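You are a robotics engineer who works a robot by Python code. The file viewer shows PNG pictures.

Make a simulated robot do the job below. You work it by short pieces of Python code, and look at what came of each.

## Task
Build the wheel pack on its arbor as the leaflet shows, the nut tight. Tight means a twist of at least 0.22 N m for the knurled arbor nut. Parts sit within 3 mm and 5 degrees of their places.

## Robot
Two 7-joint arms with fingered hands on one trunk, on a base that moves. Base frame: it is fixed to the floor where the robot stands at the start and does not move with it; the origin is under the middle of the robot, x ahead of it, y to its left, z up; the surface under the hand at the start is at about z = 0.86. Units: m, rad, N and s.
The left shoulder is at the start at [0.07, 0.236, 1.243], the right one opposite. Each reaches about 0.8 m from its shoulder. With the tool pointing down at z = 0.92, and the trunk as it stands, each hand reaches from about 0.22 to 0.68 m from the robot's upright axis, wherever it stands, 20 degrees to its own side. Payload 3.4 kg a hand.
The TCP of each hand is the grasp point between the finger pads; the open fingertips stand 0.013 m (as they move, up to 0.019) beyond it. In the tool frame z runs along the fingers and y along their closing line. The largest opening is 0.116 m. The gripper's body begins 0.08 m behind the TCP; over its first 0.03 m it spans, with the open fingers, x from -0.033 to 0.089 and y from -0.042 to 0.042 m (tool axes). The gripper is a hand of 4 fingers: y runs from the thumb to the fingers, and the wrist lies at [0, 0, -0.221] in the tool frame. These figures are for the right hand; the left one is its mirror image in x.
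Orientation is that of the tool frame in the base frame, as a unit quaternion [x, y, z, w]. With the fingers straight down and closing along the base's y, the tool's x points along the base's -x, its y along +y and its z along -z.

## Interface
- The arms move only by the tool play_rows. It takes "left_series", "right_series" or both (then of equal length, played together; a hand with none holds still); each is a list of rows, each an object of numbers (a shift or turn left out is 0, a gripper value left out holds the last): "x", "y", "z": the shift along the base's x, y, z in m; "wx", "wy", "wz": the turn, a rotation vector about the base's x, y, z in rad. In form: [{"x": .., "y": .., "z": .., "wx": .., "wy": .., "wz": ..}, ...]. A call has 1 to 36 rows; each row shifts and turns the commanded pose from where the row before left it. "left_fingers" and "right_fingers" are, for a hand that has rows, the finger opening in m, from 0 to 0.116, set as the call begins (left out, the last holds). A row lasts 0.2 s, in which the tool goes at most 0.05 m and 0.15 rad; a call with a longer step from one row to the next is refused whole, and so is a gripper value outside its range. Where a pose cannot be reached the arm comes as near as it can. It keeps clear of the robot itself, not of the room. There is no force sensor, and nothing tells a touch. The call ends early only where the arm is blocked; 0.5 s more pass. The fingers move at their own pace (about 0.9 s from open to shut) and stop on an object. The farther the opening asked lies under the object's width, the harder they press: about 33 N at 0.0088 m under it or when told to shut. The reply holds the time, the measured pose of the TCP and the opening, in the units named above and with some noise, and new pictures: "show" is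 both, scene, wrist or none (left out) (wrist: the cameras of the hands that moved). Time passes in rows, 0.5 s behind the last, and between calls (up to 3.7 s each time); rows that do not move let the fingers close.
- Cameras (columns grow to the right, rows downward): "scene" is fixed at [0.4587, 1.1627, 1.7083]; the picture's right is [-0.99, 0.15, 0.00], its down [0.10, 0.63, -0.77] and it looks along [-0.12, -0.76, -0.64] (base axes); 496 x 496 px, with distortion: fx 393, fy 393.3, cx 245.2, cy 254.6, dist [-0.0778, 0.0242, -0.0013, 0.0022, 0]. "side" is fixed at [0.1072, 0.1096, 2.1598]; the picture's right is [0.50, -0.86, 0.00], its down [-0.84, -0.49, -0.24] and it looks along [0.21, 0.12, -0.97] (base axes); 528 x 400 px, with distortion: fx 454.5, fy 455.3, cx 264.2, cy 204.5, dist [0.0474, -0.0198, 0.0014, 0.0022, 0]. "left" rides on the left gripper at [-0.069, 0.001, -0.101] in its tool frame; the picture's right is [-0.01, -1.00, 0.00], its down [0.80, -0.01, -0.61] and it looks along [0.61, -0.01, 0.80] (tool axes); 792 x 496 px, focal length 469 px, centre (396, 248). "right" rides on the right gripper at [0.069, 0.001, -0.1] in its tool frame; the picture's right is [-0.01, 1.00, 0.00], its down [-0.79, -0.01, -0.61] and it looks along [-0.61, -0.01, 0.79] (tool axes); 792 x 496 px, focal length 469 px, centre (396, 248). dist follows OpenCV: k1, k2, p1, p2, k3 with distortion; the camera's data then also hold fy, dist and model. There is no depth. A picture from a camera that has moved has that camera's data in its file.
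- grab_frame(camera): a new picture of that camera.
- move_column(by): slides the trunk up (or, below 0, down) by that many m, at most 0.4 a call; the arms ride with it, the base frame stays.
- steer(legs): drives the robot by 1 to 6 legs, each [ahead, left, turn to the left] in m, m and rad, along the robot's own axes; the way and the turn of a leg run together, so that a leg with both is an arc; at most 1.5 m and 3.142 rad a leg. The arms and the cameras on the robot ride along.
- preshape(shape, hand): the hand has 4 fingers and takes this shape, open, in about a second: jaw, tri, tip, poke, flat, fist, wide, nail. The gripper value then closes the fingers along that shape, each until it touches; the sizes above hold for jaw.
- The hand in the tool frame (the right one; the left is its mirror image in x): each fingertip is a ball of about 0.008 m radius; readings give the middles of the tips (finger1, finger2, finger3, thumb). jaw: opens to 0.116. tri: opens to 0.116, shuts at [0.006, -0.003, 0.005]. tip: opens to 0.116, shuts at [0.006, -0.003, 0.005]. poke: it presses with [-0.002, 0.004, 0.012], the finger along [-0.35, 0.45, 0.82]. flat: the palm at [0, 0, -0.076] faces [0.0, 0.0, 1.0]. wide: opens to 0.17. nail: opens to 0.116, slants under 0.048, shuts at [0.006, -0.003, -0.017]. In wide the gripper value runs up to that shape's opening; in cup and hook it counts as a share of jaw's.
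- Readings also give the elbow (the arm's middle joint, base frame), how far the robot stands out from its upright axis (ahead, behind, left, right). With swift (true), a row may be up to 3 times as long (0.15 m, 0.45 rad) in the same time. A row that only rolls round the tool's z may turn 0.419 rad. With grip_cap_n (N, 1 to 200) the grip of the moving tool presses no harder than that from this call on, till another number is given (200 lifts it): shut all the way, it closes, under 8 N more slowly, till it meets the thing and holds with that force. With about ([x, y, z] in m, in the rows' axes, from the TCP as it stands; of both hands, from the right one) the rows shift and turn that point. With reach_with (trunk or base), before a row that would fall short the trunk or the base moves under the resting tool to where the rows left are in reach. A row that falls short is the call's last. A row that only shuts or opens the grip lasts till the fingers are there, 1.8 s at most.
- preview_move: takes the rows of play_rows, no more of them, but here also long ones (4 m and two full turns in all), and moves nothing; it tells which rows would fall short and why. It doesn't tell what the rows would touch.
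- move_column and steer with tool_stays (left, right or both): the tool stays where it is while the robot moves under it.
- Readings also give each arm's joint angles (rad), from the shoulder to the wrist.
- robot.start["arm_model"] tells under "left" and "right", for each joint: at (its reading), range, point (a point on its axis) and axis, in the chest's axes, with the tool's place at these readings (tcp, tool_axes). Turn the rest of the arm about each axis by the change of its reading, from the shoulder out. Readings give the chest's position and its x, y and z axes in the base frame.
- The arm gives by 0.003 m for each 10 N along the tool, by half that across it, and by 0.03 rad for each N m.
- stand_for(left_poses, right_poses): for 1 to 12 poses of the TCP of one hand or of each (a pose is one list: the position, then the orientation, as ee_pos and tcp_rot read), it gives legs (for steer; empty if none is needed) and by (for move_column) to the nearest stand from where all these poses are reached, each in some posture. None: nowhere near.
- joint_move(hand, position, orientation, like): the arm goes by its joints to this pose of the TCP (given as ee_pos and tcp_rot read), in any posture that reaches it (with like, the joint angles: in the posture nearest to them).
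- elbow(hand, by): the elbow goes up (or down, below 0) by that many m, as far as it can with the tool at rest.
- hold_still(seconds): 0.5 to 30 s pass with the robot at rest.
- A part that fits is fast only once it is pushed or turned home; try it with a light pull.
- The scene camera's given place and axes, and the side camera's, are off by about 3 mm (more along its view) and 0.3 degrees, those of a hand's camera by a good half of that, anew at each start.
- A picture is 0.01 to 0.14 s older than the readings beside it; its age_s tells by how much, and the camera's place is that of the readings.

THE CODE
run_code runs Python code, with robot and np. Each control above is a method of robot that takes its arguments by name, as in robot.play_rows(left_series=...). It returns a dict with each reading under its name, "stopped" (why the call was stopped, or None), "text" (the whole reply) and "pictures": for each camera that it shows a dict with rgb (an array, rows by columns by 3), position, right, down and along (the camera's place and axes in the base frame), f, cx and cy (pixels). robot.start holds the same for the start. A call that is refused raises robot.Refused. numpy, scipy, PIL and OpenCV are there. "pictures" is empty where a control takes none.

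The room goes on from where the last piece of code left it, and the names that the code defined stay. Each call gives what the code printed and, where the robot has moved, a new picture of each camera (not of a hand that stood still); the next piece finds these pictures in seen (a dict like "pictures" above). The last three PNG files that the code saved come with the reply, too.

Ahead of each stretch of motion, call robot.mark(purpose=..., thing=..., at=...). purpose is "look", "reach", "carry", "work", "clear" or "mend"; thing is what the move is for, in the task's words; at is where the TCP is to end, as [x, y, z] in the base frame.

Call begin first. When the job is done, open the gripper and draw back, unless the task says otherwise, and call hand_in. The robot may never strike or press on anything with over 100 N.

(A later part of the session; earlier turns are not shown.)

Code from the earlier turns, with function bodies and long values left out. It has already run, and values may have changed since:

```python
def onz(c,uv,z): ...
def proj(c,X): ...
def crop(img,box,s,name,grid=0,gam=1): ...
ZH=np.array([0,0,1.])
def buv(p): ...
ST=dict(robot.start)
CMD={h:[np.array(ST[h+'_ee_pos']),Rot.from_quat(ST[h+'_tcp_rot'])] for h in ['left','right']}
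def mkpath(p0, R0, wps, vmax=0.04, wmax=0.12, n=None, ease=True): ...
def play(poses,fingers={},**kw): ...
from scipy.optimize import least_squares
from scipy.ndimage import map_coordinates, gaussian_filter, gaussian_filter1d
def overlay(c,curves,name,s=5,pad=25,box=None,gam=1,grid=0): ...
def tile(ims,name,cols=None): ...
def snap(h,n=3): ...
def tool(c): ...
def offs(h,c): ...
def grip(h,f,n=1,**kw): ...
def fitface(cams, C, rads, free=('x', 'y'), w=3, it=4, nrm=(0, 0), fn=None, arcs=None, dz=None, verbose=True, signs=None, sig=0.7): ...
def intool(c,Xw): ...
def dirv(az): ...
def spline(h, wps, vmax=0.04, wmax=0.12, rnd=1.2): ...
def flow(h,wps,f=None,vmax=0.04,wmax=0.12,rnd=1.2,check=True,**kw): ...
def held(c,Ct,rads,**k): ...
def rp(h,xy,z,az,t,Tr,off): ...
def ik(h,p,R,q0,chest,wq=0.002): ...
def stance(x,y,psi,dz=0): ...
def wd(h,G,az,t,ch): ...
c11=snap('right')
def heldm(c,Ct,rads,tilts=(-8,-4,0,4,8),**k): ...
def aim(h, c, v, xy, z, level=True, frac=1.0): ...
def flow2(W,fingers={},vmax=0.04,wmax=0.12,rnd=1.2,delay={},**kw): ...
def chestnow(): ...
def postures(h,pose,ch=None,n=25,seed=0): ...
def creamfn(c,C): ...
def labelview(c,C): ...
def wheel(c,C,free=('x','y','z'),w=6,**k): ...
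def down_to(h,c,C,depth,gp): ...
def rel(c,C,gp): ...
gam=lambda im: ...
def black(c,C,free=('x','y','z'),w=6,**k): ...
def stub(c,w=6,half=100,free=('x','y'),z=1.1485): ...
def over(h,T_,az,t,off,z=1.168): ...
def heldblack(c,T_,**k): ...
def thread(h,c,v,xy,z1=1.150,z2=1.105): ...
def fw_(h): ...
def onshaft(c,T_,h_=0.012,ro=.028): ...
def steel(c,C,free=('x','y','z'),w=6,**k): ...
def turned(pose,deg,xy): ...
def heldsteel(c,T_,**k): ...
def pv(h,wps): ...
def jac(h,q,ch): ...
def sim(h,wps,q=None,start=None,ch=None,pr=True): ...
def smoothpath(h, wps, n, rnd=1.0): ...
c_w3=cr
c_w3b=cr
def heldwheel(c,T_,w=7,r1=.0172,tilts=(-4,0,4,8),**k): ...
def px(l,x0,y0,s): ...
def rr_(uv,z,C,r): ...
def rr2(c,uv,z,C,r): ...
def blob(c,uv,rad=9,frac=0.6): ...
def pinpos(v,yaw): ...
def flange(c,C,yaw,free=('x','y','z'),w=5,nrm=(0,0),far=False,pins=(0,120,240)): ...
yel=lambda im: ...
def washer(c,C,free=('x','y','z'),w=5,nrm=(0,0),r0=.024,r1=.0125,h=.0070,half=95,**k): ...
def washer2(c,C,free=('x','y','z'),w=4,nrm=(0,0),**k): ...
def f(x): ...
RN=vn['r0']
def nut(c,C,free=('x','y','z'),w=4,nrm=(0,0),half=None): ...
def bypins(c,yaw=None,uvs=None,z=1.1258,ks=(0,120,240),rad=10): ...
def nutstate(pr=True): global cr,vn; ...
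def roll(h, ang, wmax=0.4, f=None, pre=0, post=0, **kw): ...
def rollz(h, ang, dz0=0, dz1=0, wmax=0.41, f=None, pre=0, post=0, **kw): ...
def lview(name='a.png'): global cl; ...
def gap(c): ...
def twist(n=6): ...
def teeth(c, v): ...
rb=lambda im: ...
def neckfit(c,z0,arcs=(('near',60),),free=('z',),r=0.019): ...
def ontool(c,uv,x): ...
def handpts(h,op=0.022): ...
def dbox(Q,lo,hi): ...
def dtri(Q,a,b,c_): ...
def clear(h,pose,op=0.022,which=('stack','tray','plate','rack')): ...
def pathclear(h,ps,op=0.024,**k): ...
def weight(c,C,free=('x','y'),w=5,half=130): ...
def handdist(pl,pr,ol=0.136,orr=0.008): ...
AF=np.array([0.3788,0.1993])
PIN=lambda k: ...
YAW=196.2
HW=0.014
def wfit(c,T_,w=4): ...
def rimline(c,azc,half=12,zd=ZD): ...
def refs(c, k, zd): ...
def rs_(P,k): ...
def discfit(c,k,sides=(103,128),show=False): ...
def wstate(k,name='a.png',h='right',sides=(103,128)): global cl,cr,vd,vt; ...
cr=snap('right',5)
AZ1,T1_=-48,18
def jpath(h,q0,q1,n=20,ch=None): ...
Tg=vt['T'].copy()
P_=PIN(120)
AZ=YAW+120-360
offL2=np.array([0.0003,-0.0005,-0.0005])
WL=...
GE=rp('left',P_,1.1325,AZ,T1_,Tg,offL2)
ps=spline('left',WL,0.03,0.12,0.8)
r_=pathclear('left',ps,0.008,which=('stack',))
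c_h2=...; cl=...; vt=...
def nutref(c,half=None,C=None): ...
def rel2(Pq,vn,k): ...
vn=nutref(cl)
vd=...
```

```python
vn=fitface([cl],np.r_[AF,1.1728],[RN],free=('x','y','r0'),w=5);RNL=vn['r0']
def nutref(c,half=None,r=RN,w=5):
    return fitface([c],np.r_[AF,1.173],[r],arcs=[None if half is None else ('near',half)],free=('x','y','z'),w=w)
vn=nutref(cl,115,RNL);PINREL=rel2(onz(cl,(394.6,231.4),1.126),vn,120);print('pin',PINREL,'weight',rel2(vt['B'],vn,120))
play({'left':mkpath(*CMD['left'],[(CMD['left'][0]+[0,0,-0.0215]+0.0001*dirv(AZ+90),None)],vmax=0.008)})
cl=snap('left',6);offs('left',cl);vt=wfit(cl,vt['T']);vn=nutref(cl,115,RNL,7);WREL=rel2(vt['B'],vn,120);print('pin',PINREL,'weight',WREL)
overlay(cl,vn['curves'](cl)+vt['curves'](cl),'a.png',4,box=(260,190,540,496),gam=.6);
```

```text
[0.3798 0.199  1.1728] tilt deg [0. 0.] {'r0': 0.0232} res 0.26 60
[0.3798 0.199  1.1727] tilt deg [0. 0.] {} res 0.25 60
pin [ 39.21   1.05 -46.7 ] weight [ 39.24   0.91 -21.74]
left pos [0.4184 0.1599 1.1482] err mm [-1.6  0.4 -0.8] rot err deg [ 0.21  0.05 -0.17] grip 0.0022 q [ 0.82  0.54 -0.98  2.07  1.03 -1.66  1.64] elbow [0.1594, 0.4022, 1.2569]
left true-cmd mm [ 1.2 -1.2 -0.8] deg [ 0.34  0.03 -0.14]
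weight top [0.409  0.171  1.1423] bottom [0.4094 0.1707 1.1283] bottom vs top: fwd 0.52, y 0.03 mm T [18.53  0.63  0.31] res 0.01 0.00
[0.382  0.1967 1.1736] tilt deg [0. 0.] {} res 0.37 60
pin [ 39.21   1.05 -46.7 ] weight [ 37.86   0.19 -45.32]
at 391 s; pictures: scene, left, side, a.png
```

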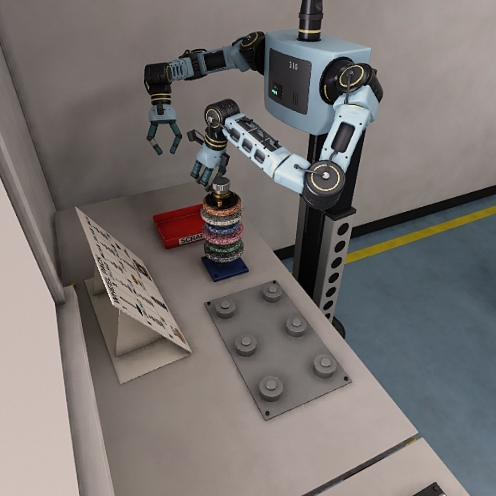

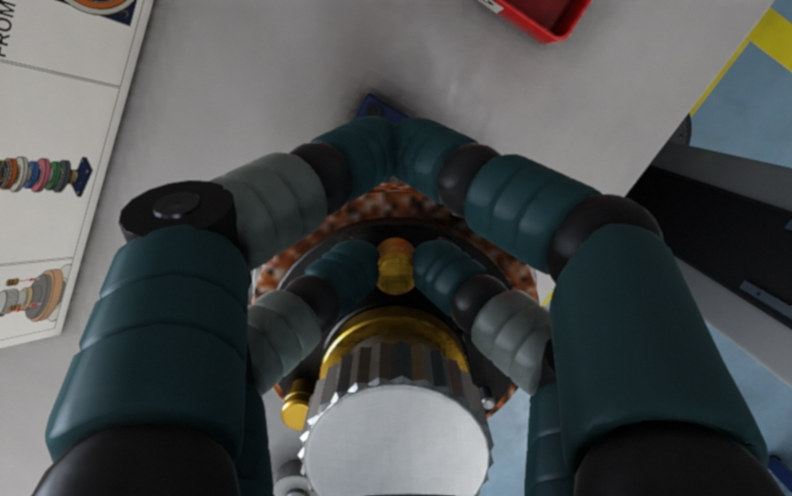

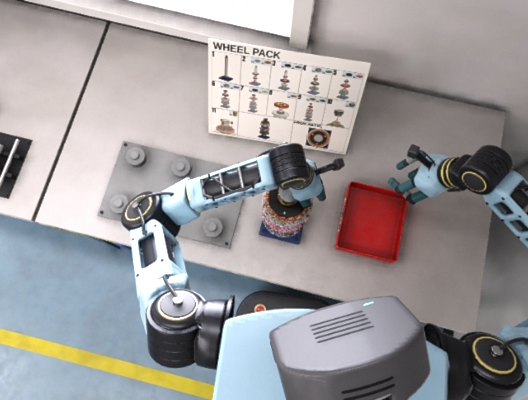

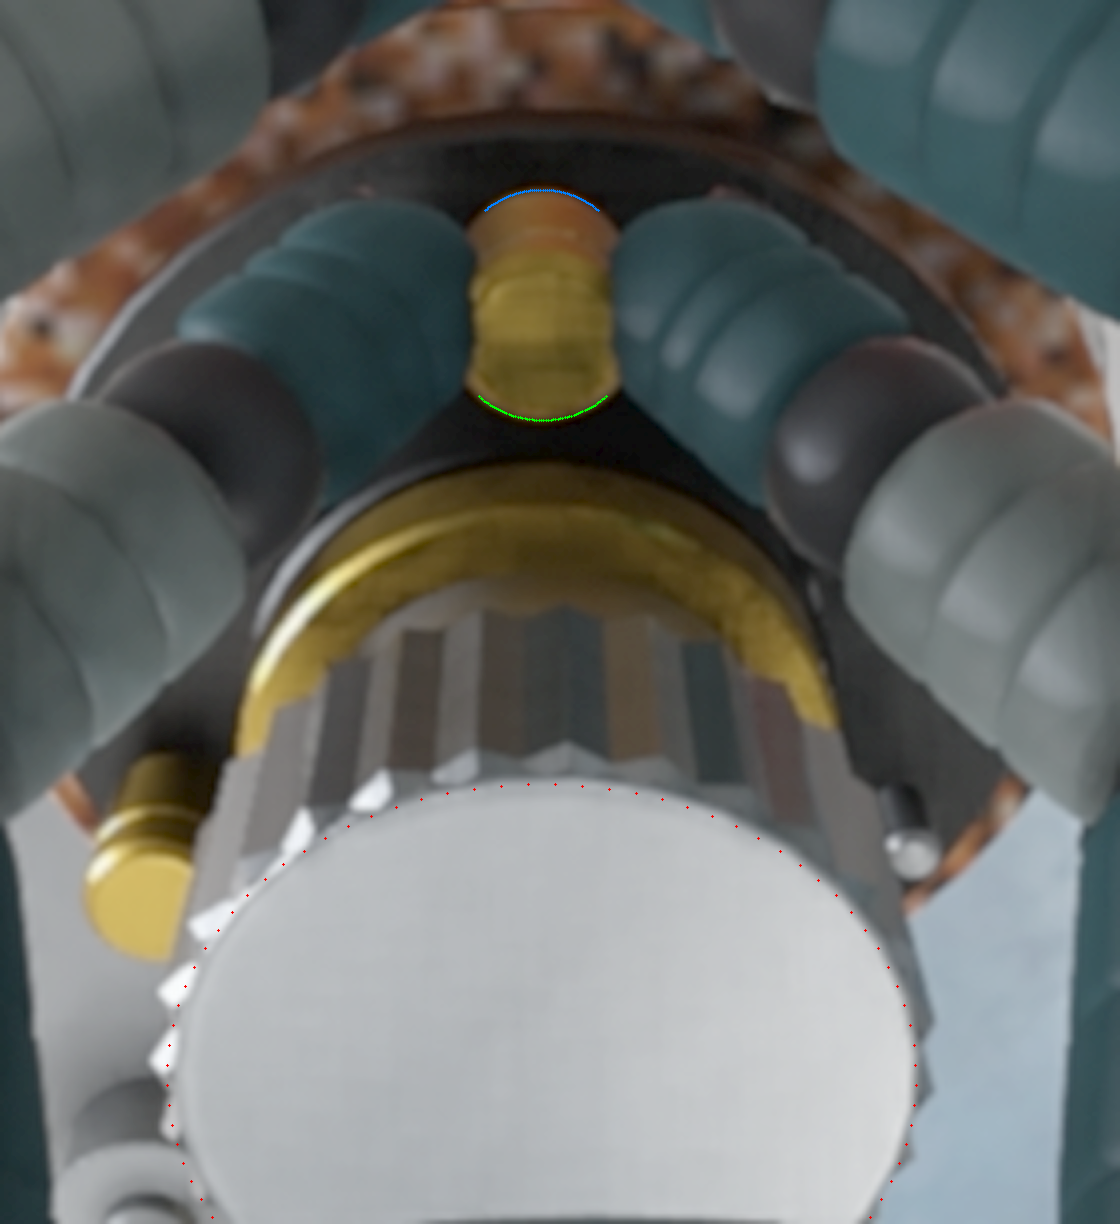

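```python
def rimedge(c,azc,half,zd,C=AF):
    im=c['rgb'].astype(float);f_=im[...,0]-im[...,2]*0.6;out=[]
    for a in np.linspace(azc-half,azc+half,21):
        rs=np.linspace(0.043,0.052,181);uv=proj(c,np.r_[C,zd]+rs[:,None]*dirv(a));pr=gaussian_filter1d(map_coordinates(f_,[uv[:,1],uv[:,0]],order=1),4)
        k=np.argmax(pr>pr[:20].mean()+9);out.append(rs[k])
    return np.median(out),np.std(out)
for c,uvp in ((c_h2,(478.8,369.6)),(cl,(488.0,403.6))):
    w_=wfit(c,vt['T']);r_,s__=rimedge(c,AZ,18,1.1187);b=blob(c,uvp,7,0.6)[0];Q=onz(c,b,1.126)
    vd=fitface([c],np.r_[AF,1.1187],[.0462,.0462],dz=[.0007,.0007],arcs=[(AZ+45,AZ+66),(AZ-66,AZ-45)],fn=lambda im:im[...,0],free=('x','y'),w=4,verbose=False)
    vw_=fitface([c],np.r_[AF,1.1407],[.024,.024],dz=[.0007,.0007],arcs=[(AZ+55,AZ+75),(AZ-75,AZ-55)],fn=yel,free=('x','y'),w=4,verbose=False)
    print('  rim %.2f +- %.2f | free pin'%(r_*1e3,s__*1e3),rs_(Q,120),'| disc',rs_(vd['C'],120),'| washer',rs_(vw_['C'],120),'| weight',rs_(w_['B'],120),rs_(w_['C'],120),'z',w_['B'][2])
print('target pin in hover picture',rs_(onz(c_h2,(394.6,231.4),1.126),120))
```

```text
weight top [0.4087 0.1722 1.165 ] bottom [0.4087 0.1725 1.151 ] bottom vs top: fwd -0.15, y 0.17 mm T [17.97  0.49  0.48] res 0.23 0.24
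  rim 47.90 +- 0.31 | free pin [-18.35 -32.35] | disc [0.71 0.49] | washer [-1.24  0.63] | weight [40.15  1.34] [40.3   1.12] z 1.1509619486814453
weight top [0.409  0.171  1.1423] bottom [0.4094 0.1707 1.1283] bottom vs top: fwd 0.53, y -0.00 mm T [18.54  0.66  0.3 ] res 0.01 0.00
  rim 46.15 +- 3.30 | free pin [-15.52 -32.93] | disc [-0.4  -0.33] | washer [-0.83 -0.64] | weight [41.94  0.54] [41.41  0.49] z 1.1283227725320895
target pin in hover picture [40.13  1.48]
at 391 s; pictures: none, as the robot has not moved
```

```python
def patches(C,k,others):
    az=YAW+k;G=[]
    def ring(r0,r1,a0,a1,z,nr=10,na=60,Cc=None): return np.array([np.r_[(C if Cc is None else Cc)[:2],z]+r*dirv(a) for r in np.linspace(r0,r1,nr) for a in np.linspace(a0,a1,na)])
    G.append(ring(.0485,.054,az-11,az+11,1.1093,12,50))
    G.append(ring(.043,.0475,az-14,az+14,1.118,12,30))
    for a in (-90,-45,0,45,90):G.append(ring(.0215,.0245,az+a-15,az+a+15,1.1726,10,20))
    for kk,w in others:
        Cc=np.r_[C[:2],0]+0.039*dirv(YAW+kk)
        G.append(ring(0,.0033,0,360,1.126,6,16,Cc) if not w else ring(.004,.008,YAW+kk-70,YAW+kk+70,1.1322,8,20,Cc))
    return G
def match(c0,c1,G,t0=(0,0,0)):
    im0=gaussian_filter(c0['rgb'].astype(float)[...,0]**.5,0.7);im1=gaussian_filter(c1['rgb'].astype(float)[...,0]**.5,0.7)
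    def smp(c,im,P): uv=proj(c,P);v=map_coordinates(im,[uv[:,1],uv[:,0]],order=1,mode='nearest');return (v-v.mean())/(v.std()+1e-6)/np.sqrt(len(v))
    R0=[smp(c0,im0,P) for P in G];f=lambda t:np.concatenate([smp(c1,im1,P+t*1e-3)-r for P,r in zip(G,R0)])
    best=None
    for dx in (-1.5,0,1.5):
        for dy in (-1.5,0,1.5):
            for dz in (-1,1):
                s=least_squares(f,np.array(t0)+[dx,dy,dz],diff_step=None,x_scale=1,method='lm',max_nfev=60)
                if best is None or s.cost<best.cost:best=s
    print('shift mm',np.round(best.x,2),'ncc',[round(float(smp(c1,im1,P+best.x*1e-3)@r),2) for P,r in zip(G,R0)]);return best.x*1e-3
G=patches(np.array([0.3798,0.199]),120,[(0,False),(240,True)])
t=match(c_h2,cl,G)
PINH=onz(c_h2,(394.6,231.4),1.126)
mid=lambda v:(v['B']+v['C']-ZH*HW)/2
d=mid(vt)-(PINH+t);print('weight axis minus pin: radial %.2f side %.2f, underside over pin top %.2f mm'%(d@dirv(AZ)*1e3,d@dirv(AZ+90)*1e3,d[2]*1e3))
tile([overlay(c_h2,[P[::7] for P in G],None,3,box=(260,170,540,496),gam=.6),overlay(cl,[P[::7]+t for P in G],None,3,box=(260,170,540,496),gam=.6)],'a.png')
```

```text
shift mm [ 1.36 -1.74 -1.03] ncc [0.75, 0.92, 0.99, 0.99, 0.93, 0.98, 0.83, 0.95, 0.95]
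weight axis minus pin: radial -0.64 side -0.66, underside over pin top 3.35 mm
at 391 s; pictures: a.png
```

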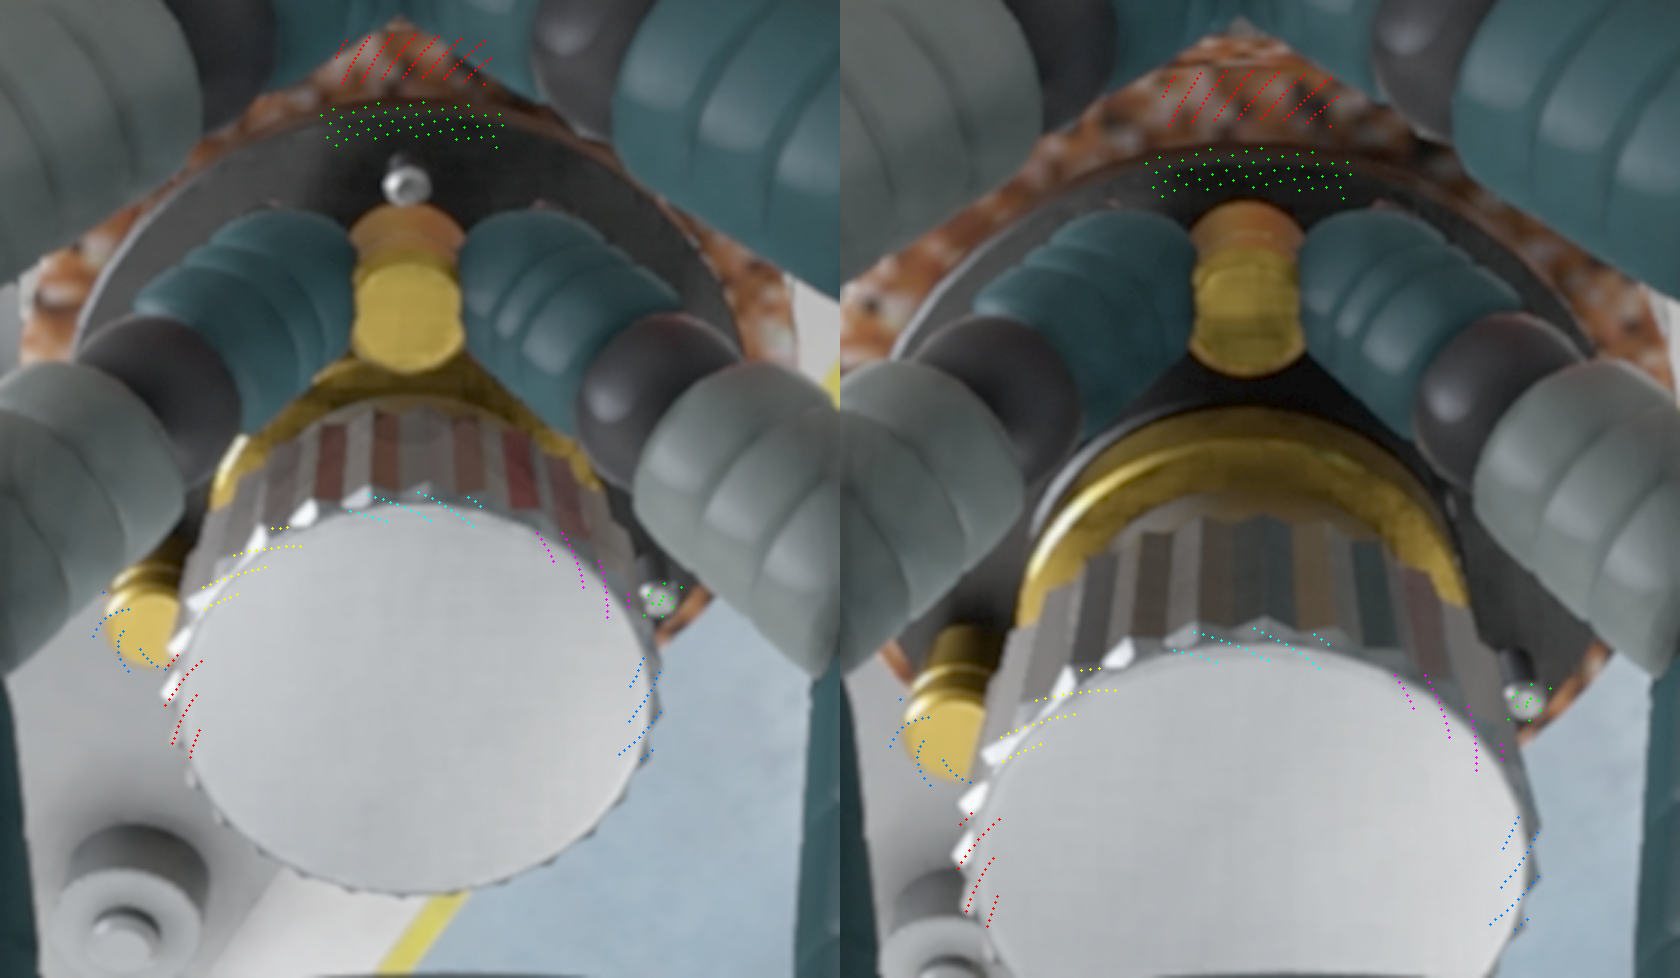

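```python
def pinstate(h,k,c0,G,PINH,name='a.png'):
    global cl,cr,vt
    c=snap(h,5)
    if h=='left':cl=c
    else:cr=c
    offs(h,c);vt=wfit(c,vt['T']);t=match(c0,c,G);d=mid(vt)-(PINH+t);az=YAW+k
    print('weight axis minus pin: radial %.2f side %.2f, underside over pin top %.2f mm; hand above cmd %.1f mm'%(d@dirv(az)*1e3,d@dirv(az+90)*1e3,d[2]*1e3,(tool(c)[0][2]-t[2]-CMD[h][0][2])*1e3));print(np.array(ST[h+'_fingertips']))
    overlay(c,vt['curves'](c),name,6,box=(310,200,480,350),gam=.6,grid=20);return d
robot.mark(purpose='work',thing='brass weight',at=(CMD['left'][0]-[0,0,0.011]).tolist())
p,R=CMD['left'];cxy=-d*[1,1,0]
play({'left':[(p+cxy+[0,0,z],R) for z in (-0.0012,-0.003,-0.005,-0.007)]})
d=pinstate('left',120,c_h2,G,PINH)
```

```text
left pos [0.4206 0.1585 1.1422] err mm [-0.3 -1.   0.2] rot err deg [ 0.21  0.05 -0.17] grip 0.0022 q [ 0.81  0.54 -0.99  2.06  1.01 -1.64  1.63] elbow [0.1563, 0.402, 1.2536]
left true-cmd mm [-0.9 -1.6 -0. ] deg [ 0.51  0.14 -0.16]
weight top [0.4078 0.1707 1.1361] bottom [0.4077 0.171  1.1221] bottom vs top: fwd -0.24, y 0.04 mm T [18.57  0.7   0.29] res 0.03 0.00
shift mm [-0.09 -2.12  0.55] ncc [0.76, 0.55, 0.92, 0.96, 0.9, 0.95, 0.61, 0.92, 0.95]
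weight axis minus pin: radial -0.94 side -0.39, underside over pin top -4.45 mm; hand above cmd -0.6 mm
[[-0.0188  0.0073  0.0041]
 [ 0.0191  0.0115  0.0038]
 [ 0.0187 -0.0114  0.0045]
 [-0.0185 -0.0039  0.003 ]]
at 393 s; pictures: scene, left, side, a.png
```

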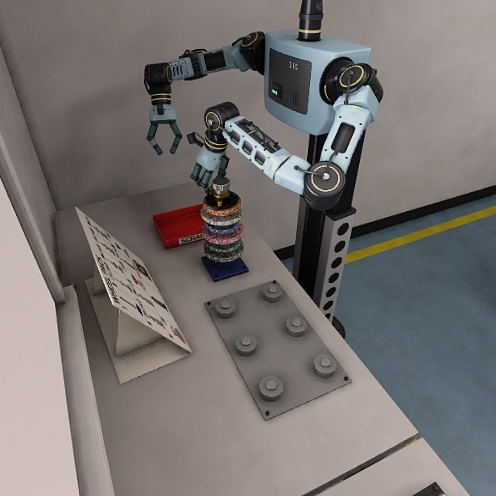

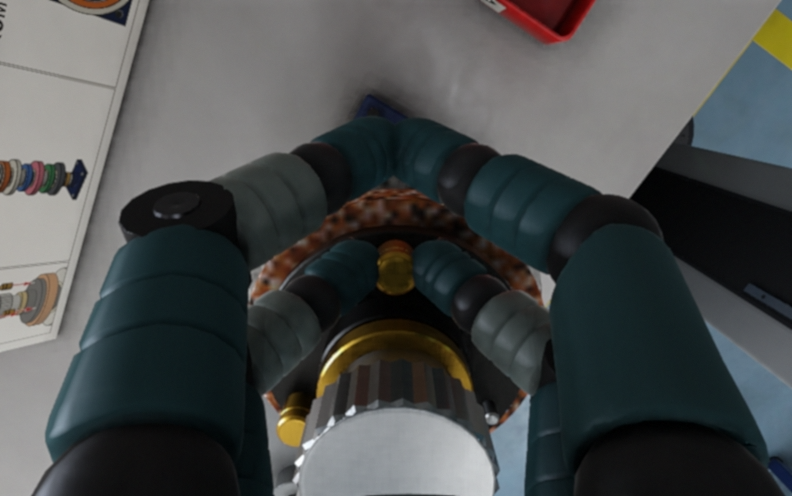

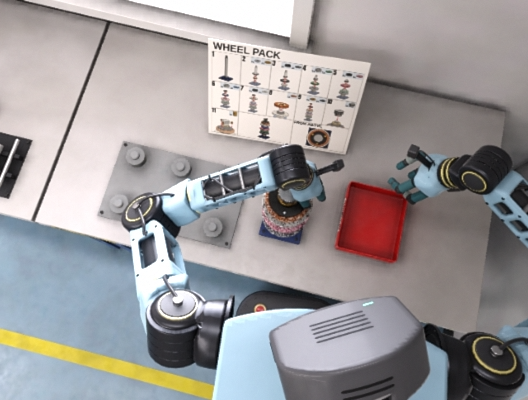

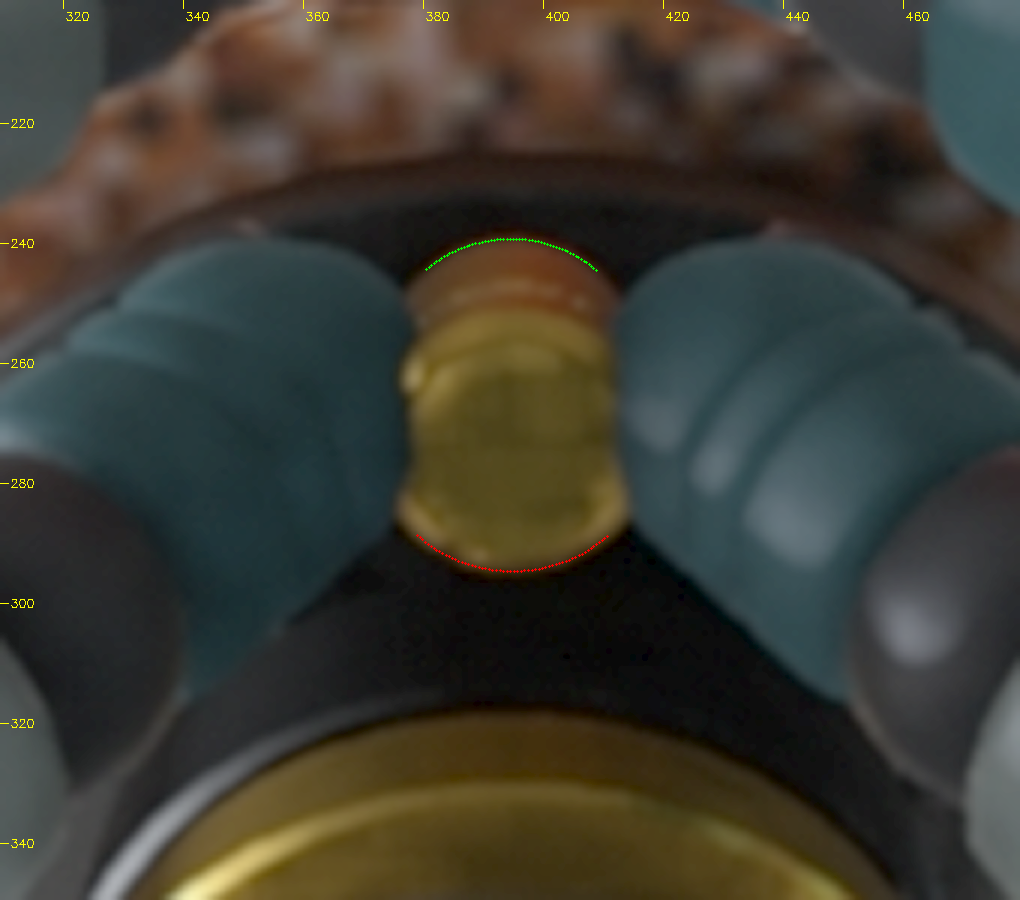

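```python
play({'left':mkpath(*CMD['left'],[(CMD['left'][0]-[0,0,0.0095],None)],vmax=0.0025)})
d=pinstate('left',120,c_h2,G,PINH)
```

```text
left pos [0.4197 0.1584 1.1377] err mm [-1.2 -1.1  5.2] rot err deg [ 0.32  0.   -0.15] grip 0.0022 q [ 0.8   0.54 -0.99  2.06  1.   -1.63  1.63] elbow [0.1558, 0.4038, 1.2548]
left true-cmd mm [ 0.5 -0.9  3.6] deg [ 0.39 -0.06 -0.11]
weight top [0.4091 0.1718 1.1302] bottom [0.4091 0.1718 1.1162] bottom vs top: fwd 0.02, y -0.06 mm T [18.99  0.91  0.16] res 0.24 0.02
shift mm [ 1.24 -1.28 -0.75] ncc [0.77, -0.02, 0.87, 0.96, 0.81, 0.88, 0.08, 0.92, 0.84]
weight axis minus pin: radial -0.98 side -0.27, underside over pin top -9.05 mm; hand above cmd 4.4 mm
[[-0.0188  0.0073  0.0041]
 [ 0.0191  0.0115  0.0038]
 [ 0.0187 -0.0114  0.0045]
 [-0.0185 -0.0039  0.003 ]]
at 394 s; pictures: scene, left, side, a.png
```

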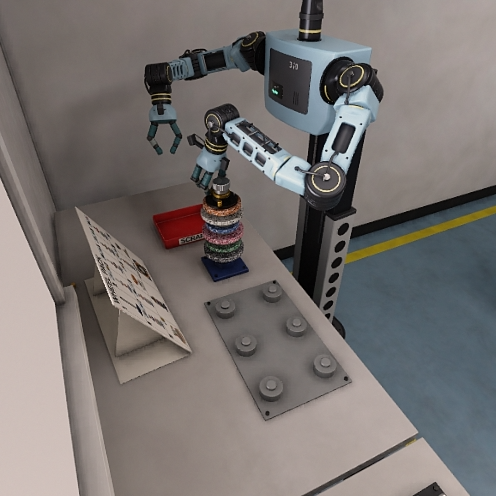

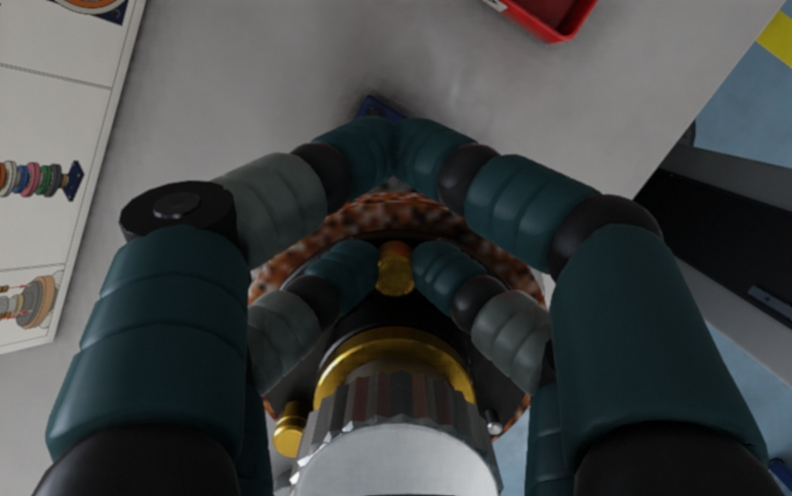

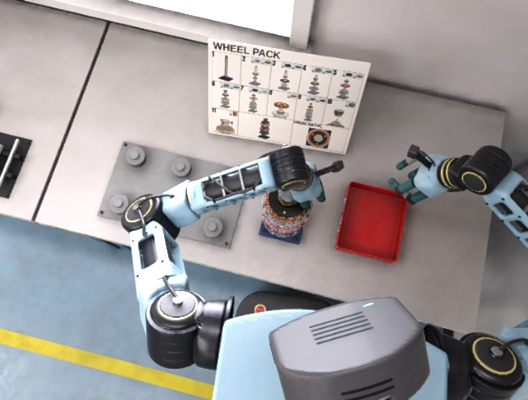

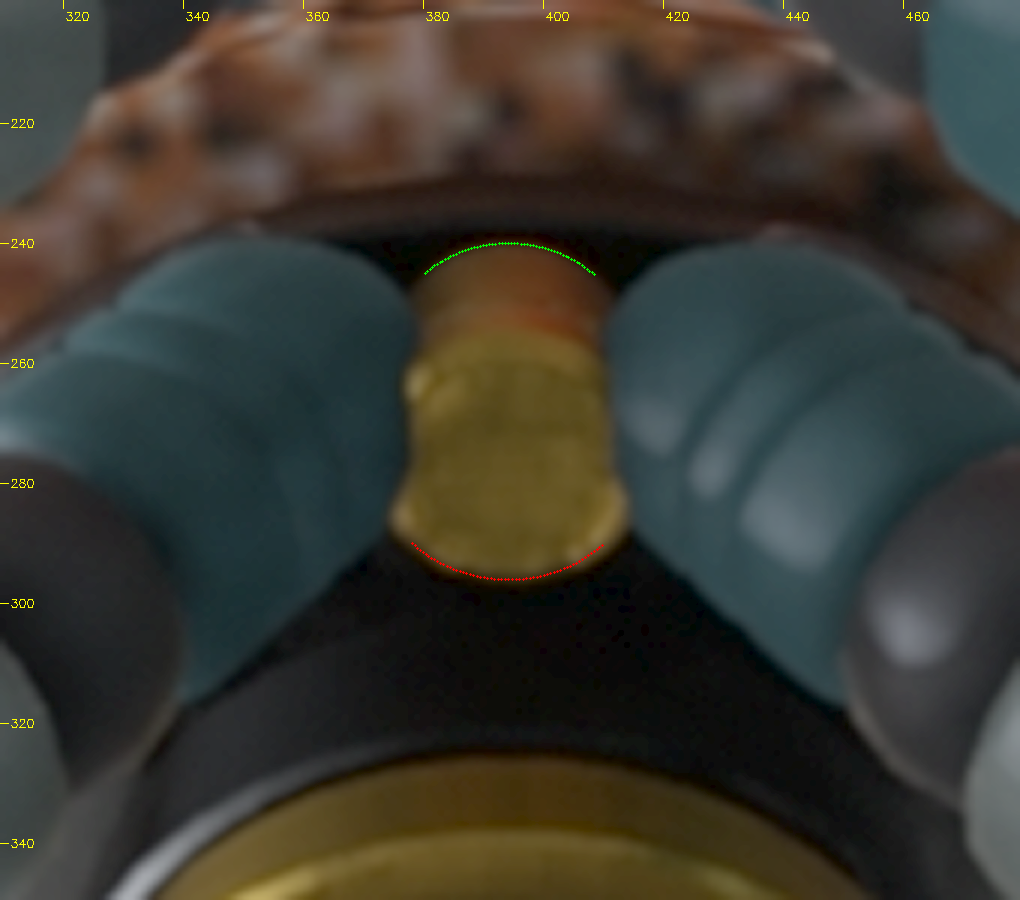

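```python
play({'left':mkpath(*CMD['left'],[(CMD['left'][0]+[0,0,0.0083],None)],vmax=0.004)})
d=pinstate('left',120,c_h2,G,PINH)
```

```text
left pos [0.4209 0.1597 1.1402] err mm [-0.   0.2 -0.6] rot err deg [ 0.13  0.2  -0.09] grip 0.0024 q [ 0.8   0.54 -0.99  2.06  1.01 -1.64  1.63] elbow [0.1588, 0.4027, 1.2528]
left true-cmd mm [ 1.4 -0.7 -2.1] deg [ 0.25  0.01 -0.1 ]
weight top [0.4105 0.1714 1.1328] bottom [0.4104 0.1714 1.1188] bottom vs top: fwd -0.06, y -0.07 mm T [18.23  0.81  0.4 ] res 0.24 0.02
shift mm [ 2.04 -1.82  0.23] ncc [0.72, 0.08, 0.86, 0.96, 0.85, 0.92, 0.57, 0.84, 0.93]
weight axis minus pin: radial -0.69 side 0.15, underside over pin top -7.48 mm; hand above cmd -2.3 mm
[[-0.0188  0.0073  0.0041]
 [ 0.0191  0.0115  0.0038]
 [ 0.0187 -0.0114  0.0045]
 [-0.0185 -0.0039  0.003 ]]
at 395 s; pictures: scene, side, a.png
```

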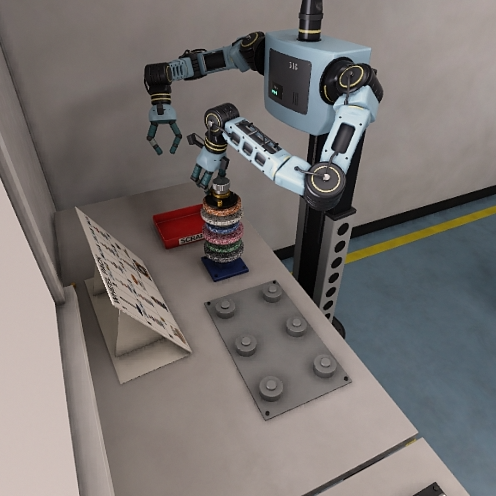

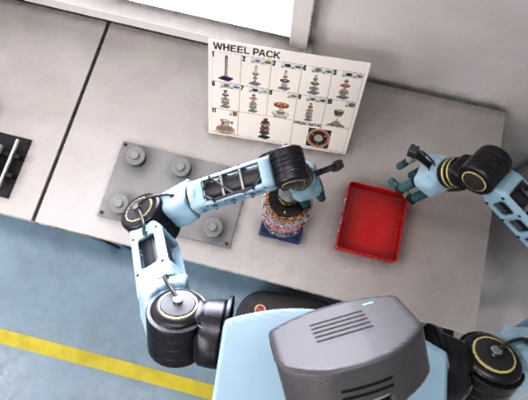

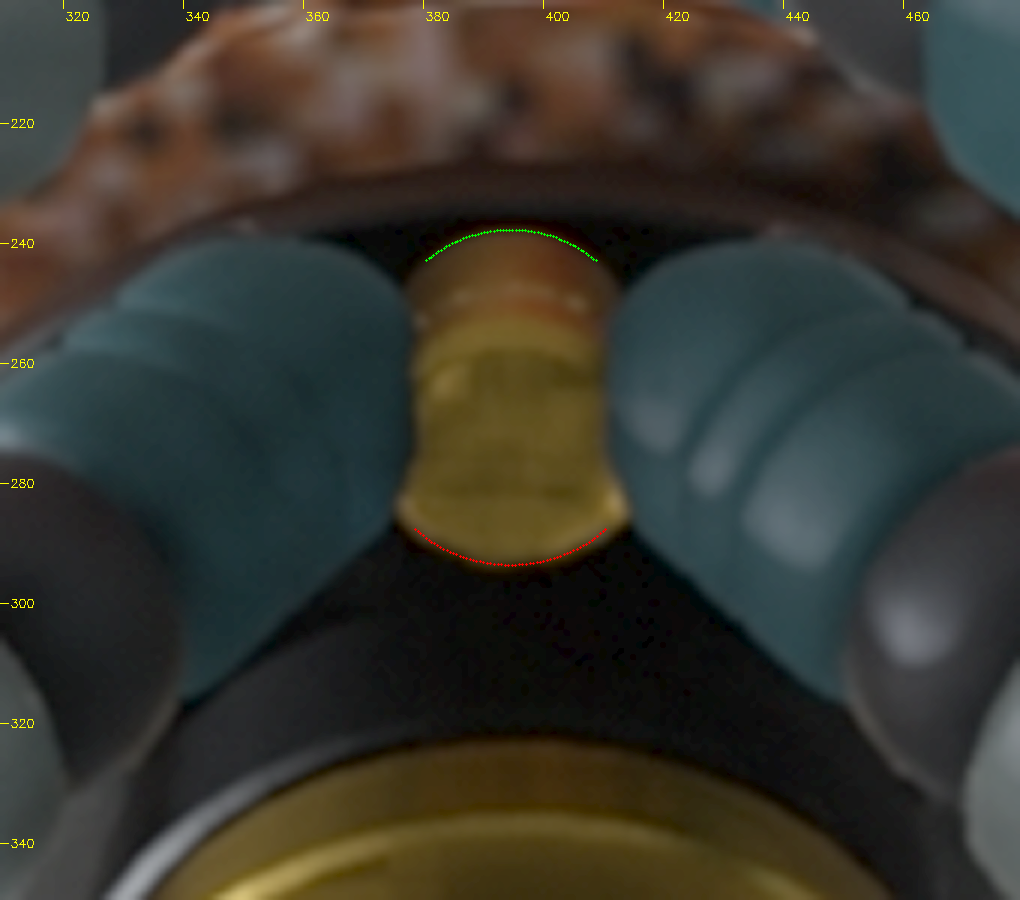

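```python
robot.mark(purpose='clear',thing='brass weight',at=[0.28,0.38,1.25])
play({'left':[tuple(CMD['left'])]*2},{'left':0.024});print(np.array(ST['left_fingertips']))
cl=snap('left',6);c_p2=cl
tile([crop(c_w3,(0,0,792,496),1,None,gam=.7),crop(c_w3b,(0,0,792,496),1,None,gam=.7),crop(c11,(0,0,792,496),1,None,gam=.7),crop(cl,(0,0,792,496),1,None,gam=.7)],'a.png',2)
scn=snap('scene',10);crop(scn,(20,180,220,400),5,'b.png',grid=20,gam=.7)
for c in (c_w3,c_w3b,c11):print(c['position'],c['along'])
```

```text
left pos [0.4204 0.1593 1.1411] err mm [-0.5 -0.2  0.3] rot err deg [ 0.21  0.05 -0.17] grip 0.0238 q [ 0.81  0.54 -0.98  2.06  1.01 -1.64  1.63] elbow [0.1584, 0.4022, 1.2546]
[[-0.0182  0.0198  0.0046]
 [ 0.0189  0.0209  0.0054]
 [ 0.0191 -0.02    0.0048]
 [-0.0186 -0.0203  0.0051]]
[0.7799 0.0379 1.0366] [ 0.3839  0.1597 -0.9095]
[0.7806 0.0365 1.0001] [ 0.3828  0.1625 -0.9094]
[ 0.6357 -0.0784  1.0951] [ 0.4238  0.1457 -0.894 ]
at 396 s; pictures: scene, left, side, a.png, b.png
```

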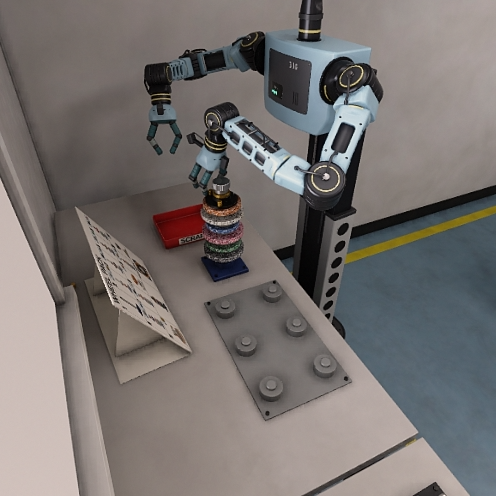

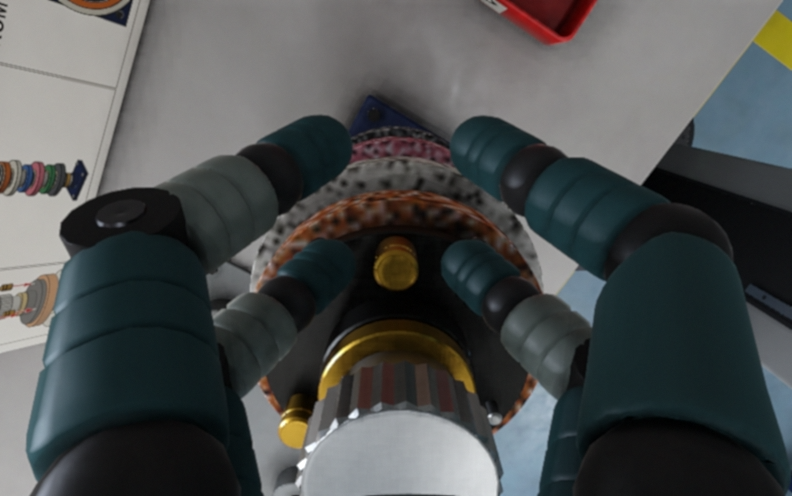

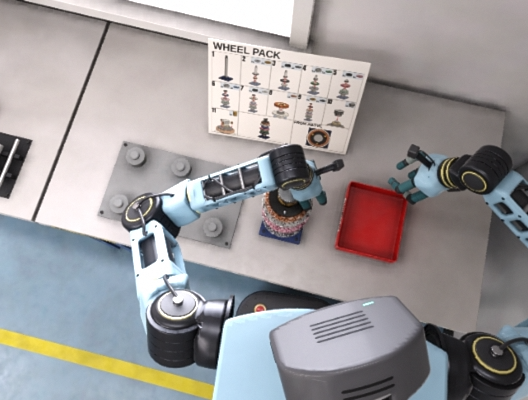

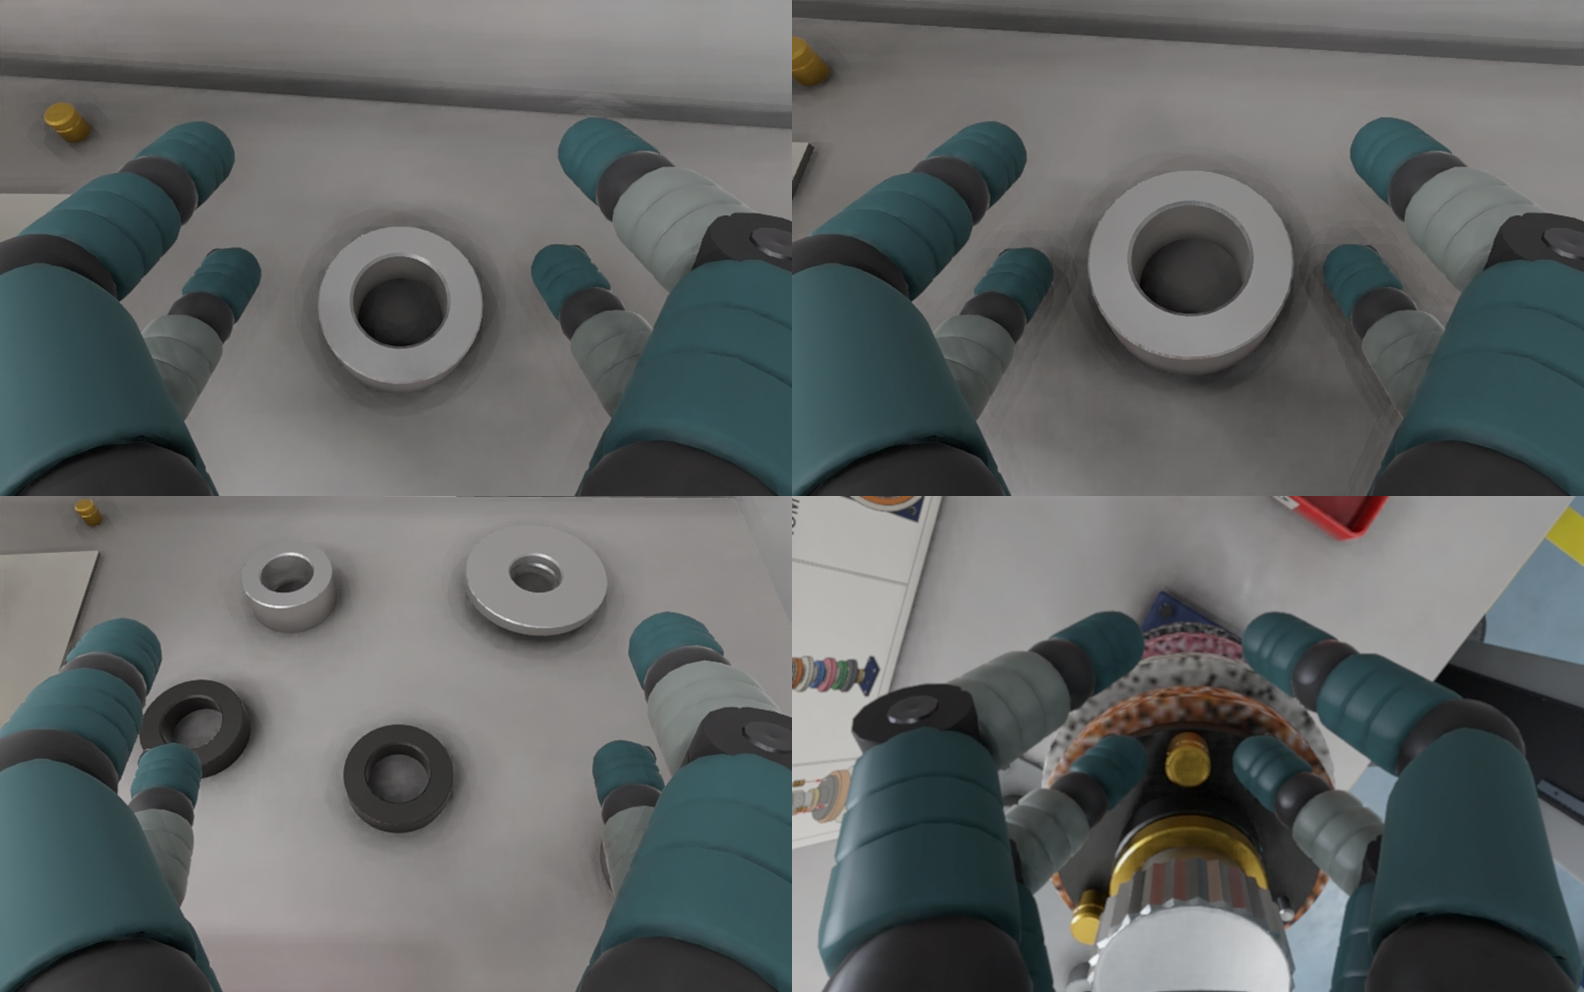

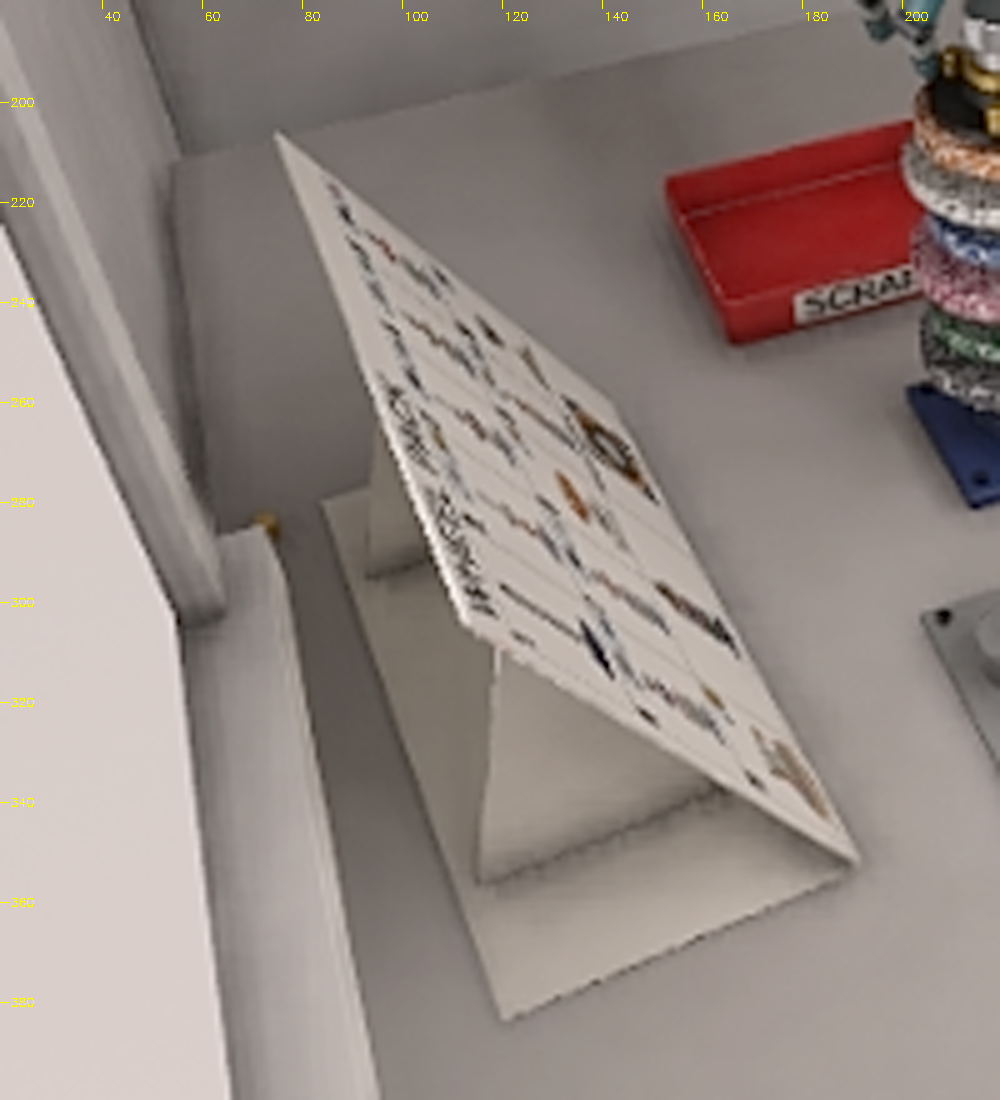

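```python
print('bench back edge',buv(onz(c_w3,np.array([(5,77),(200,88.5),(400,101),(785,128)],float),0.86)))
print('band top',buv(onz(c_w3,np.array([(5,59),(400,82),(785,108)],float),0.86)))
print('w3',buv(onz(c_w3,(58.3,112.6),0.874)),'foot corner',buv(onz(c11,(98,55),0.863)),buv(onz(c_w3b,(18,143),0.863)))
print('gusset',buv(onz(scn,(93.3,294.3),0.863)),buv(onz(scn,(115,355.5),0.863)))
sdn=snap('side',10)
tile([crop(sdn,(280,0,528,200),5,None,grid=20,gam=.7)],'a.png')
tile([crop(scn,(0,0,120,320),4,None,grid=20,gam=.7),crop(c_w3,(0,0,300,200),4,None,grid=20,gam=.5)],'b.png')
```

```text
bench back edge [[ 0.9156  0.0415  0.86  ]
 [ 0.9177 -0.0584  0.86  ]
 [ 0.9194 -0.1572  0.86  ]
 [ 0.9207 -0.337   0.86  ]]
band top [[ 0.9273  0.047   0.86  ]
 [ 0.9314 -0.156   0.86  ]
 [ 0.9328 -0.3398  0.86  ]]
w3 [ 0.8857 -0.0086  0.874 ] foot corner [ 0.8529 -0.024   0.863 ] [ 0.8516 -0.0261  0.863 ]
gusset [0.8318 0.0524 0.863 ] [0.8111 0.3044 0.863 ]
at 396 s; pictures: a.png
```

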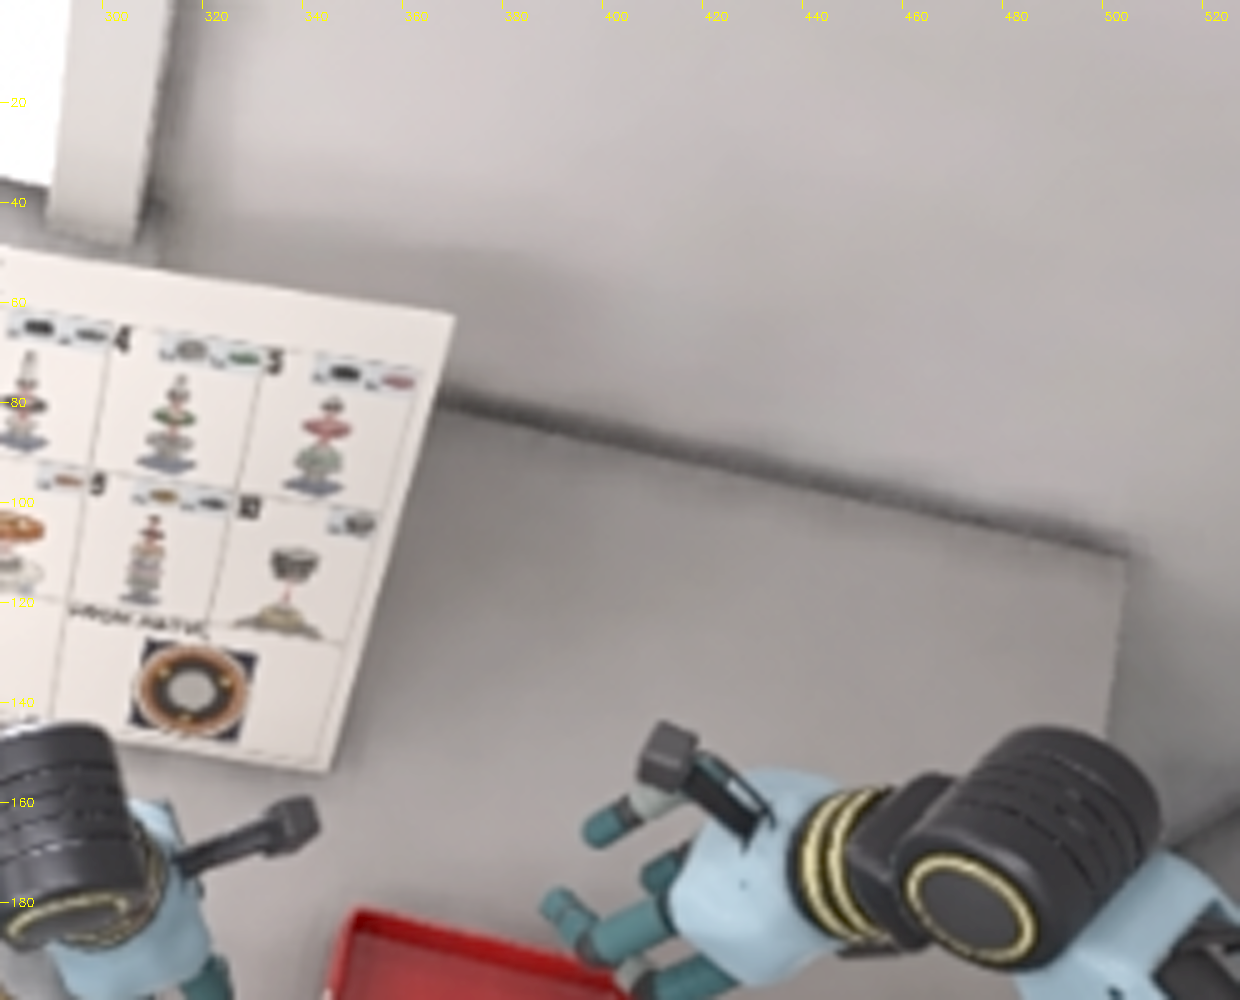

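```python
tile([crop(scn,(0,20,100,320),4,None,grid=20,gam=.7),crop(sdn,(470,100,528,200),10,None,grid=10,gam=.7),crop(sdn,(270,0,340,80),10,None,grid=10,gam=1.3)],'b.png')
```

```text
at 396 s; pictures: none, as the robot has not moved
```

```python
crop(scn,(0,40,110,320),4,'s1.png',grid=20,gam=.7);crop(sdn,(470,100,528,200),10,'s2.png',grid=10,gam=.7);crop(sdn,(270,0,340,80),10,'s3.png',grid=10,gam=1.3);
```

```text
at 396 s; pictures: s1.png, s2.png, s3.png
```

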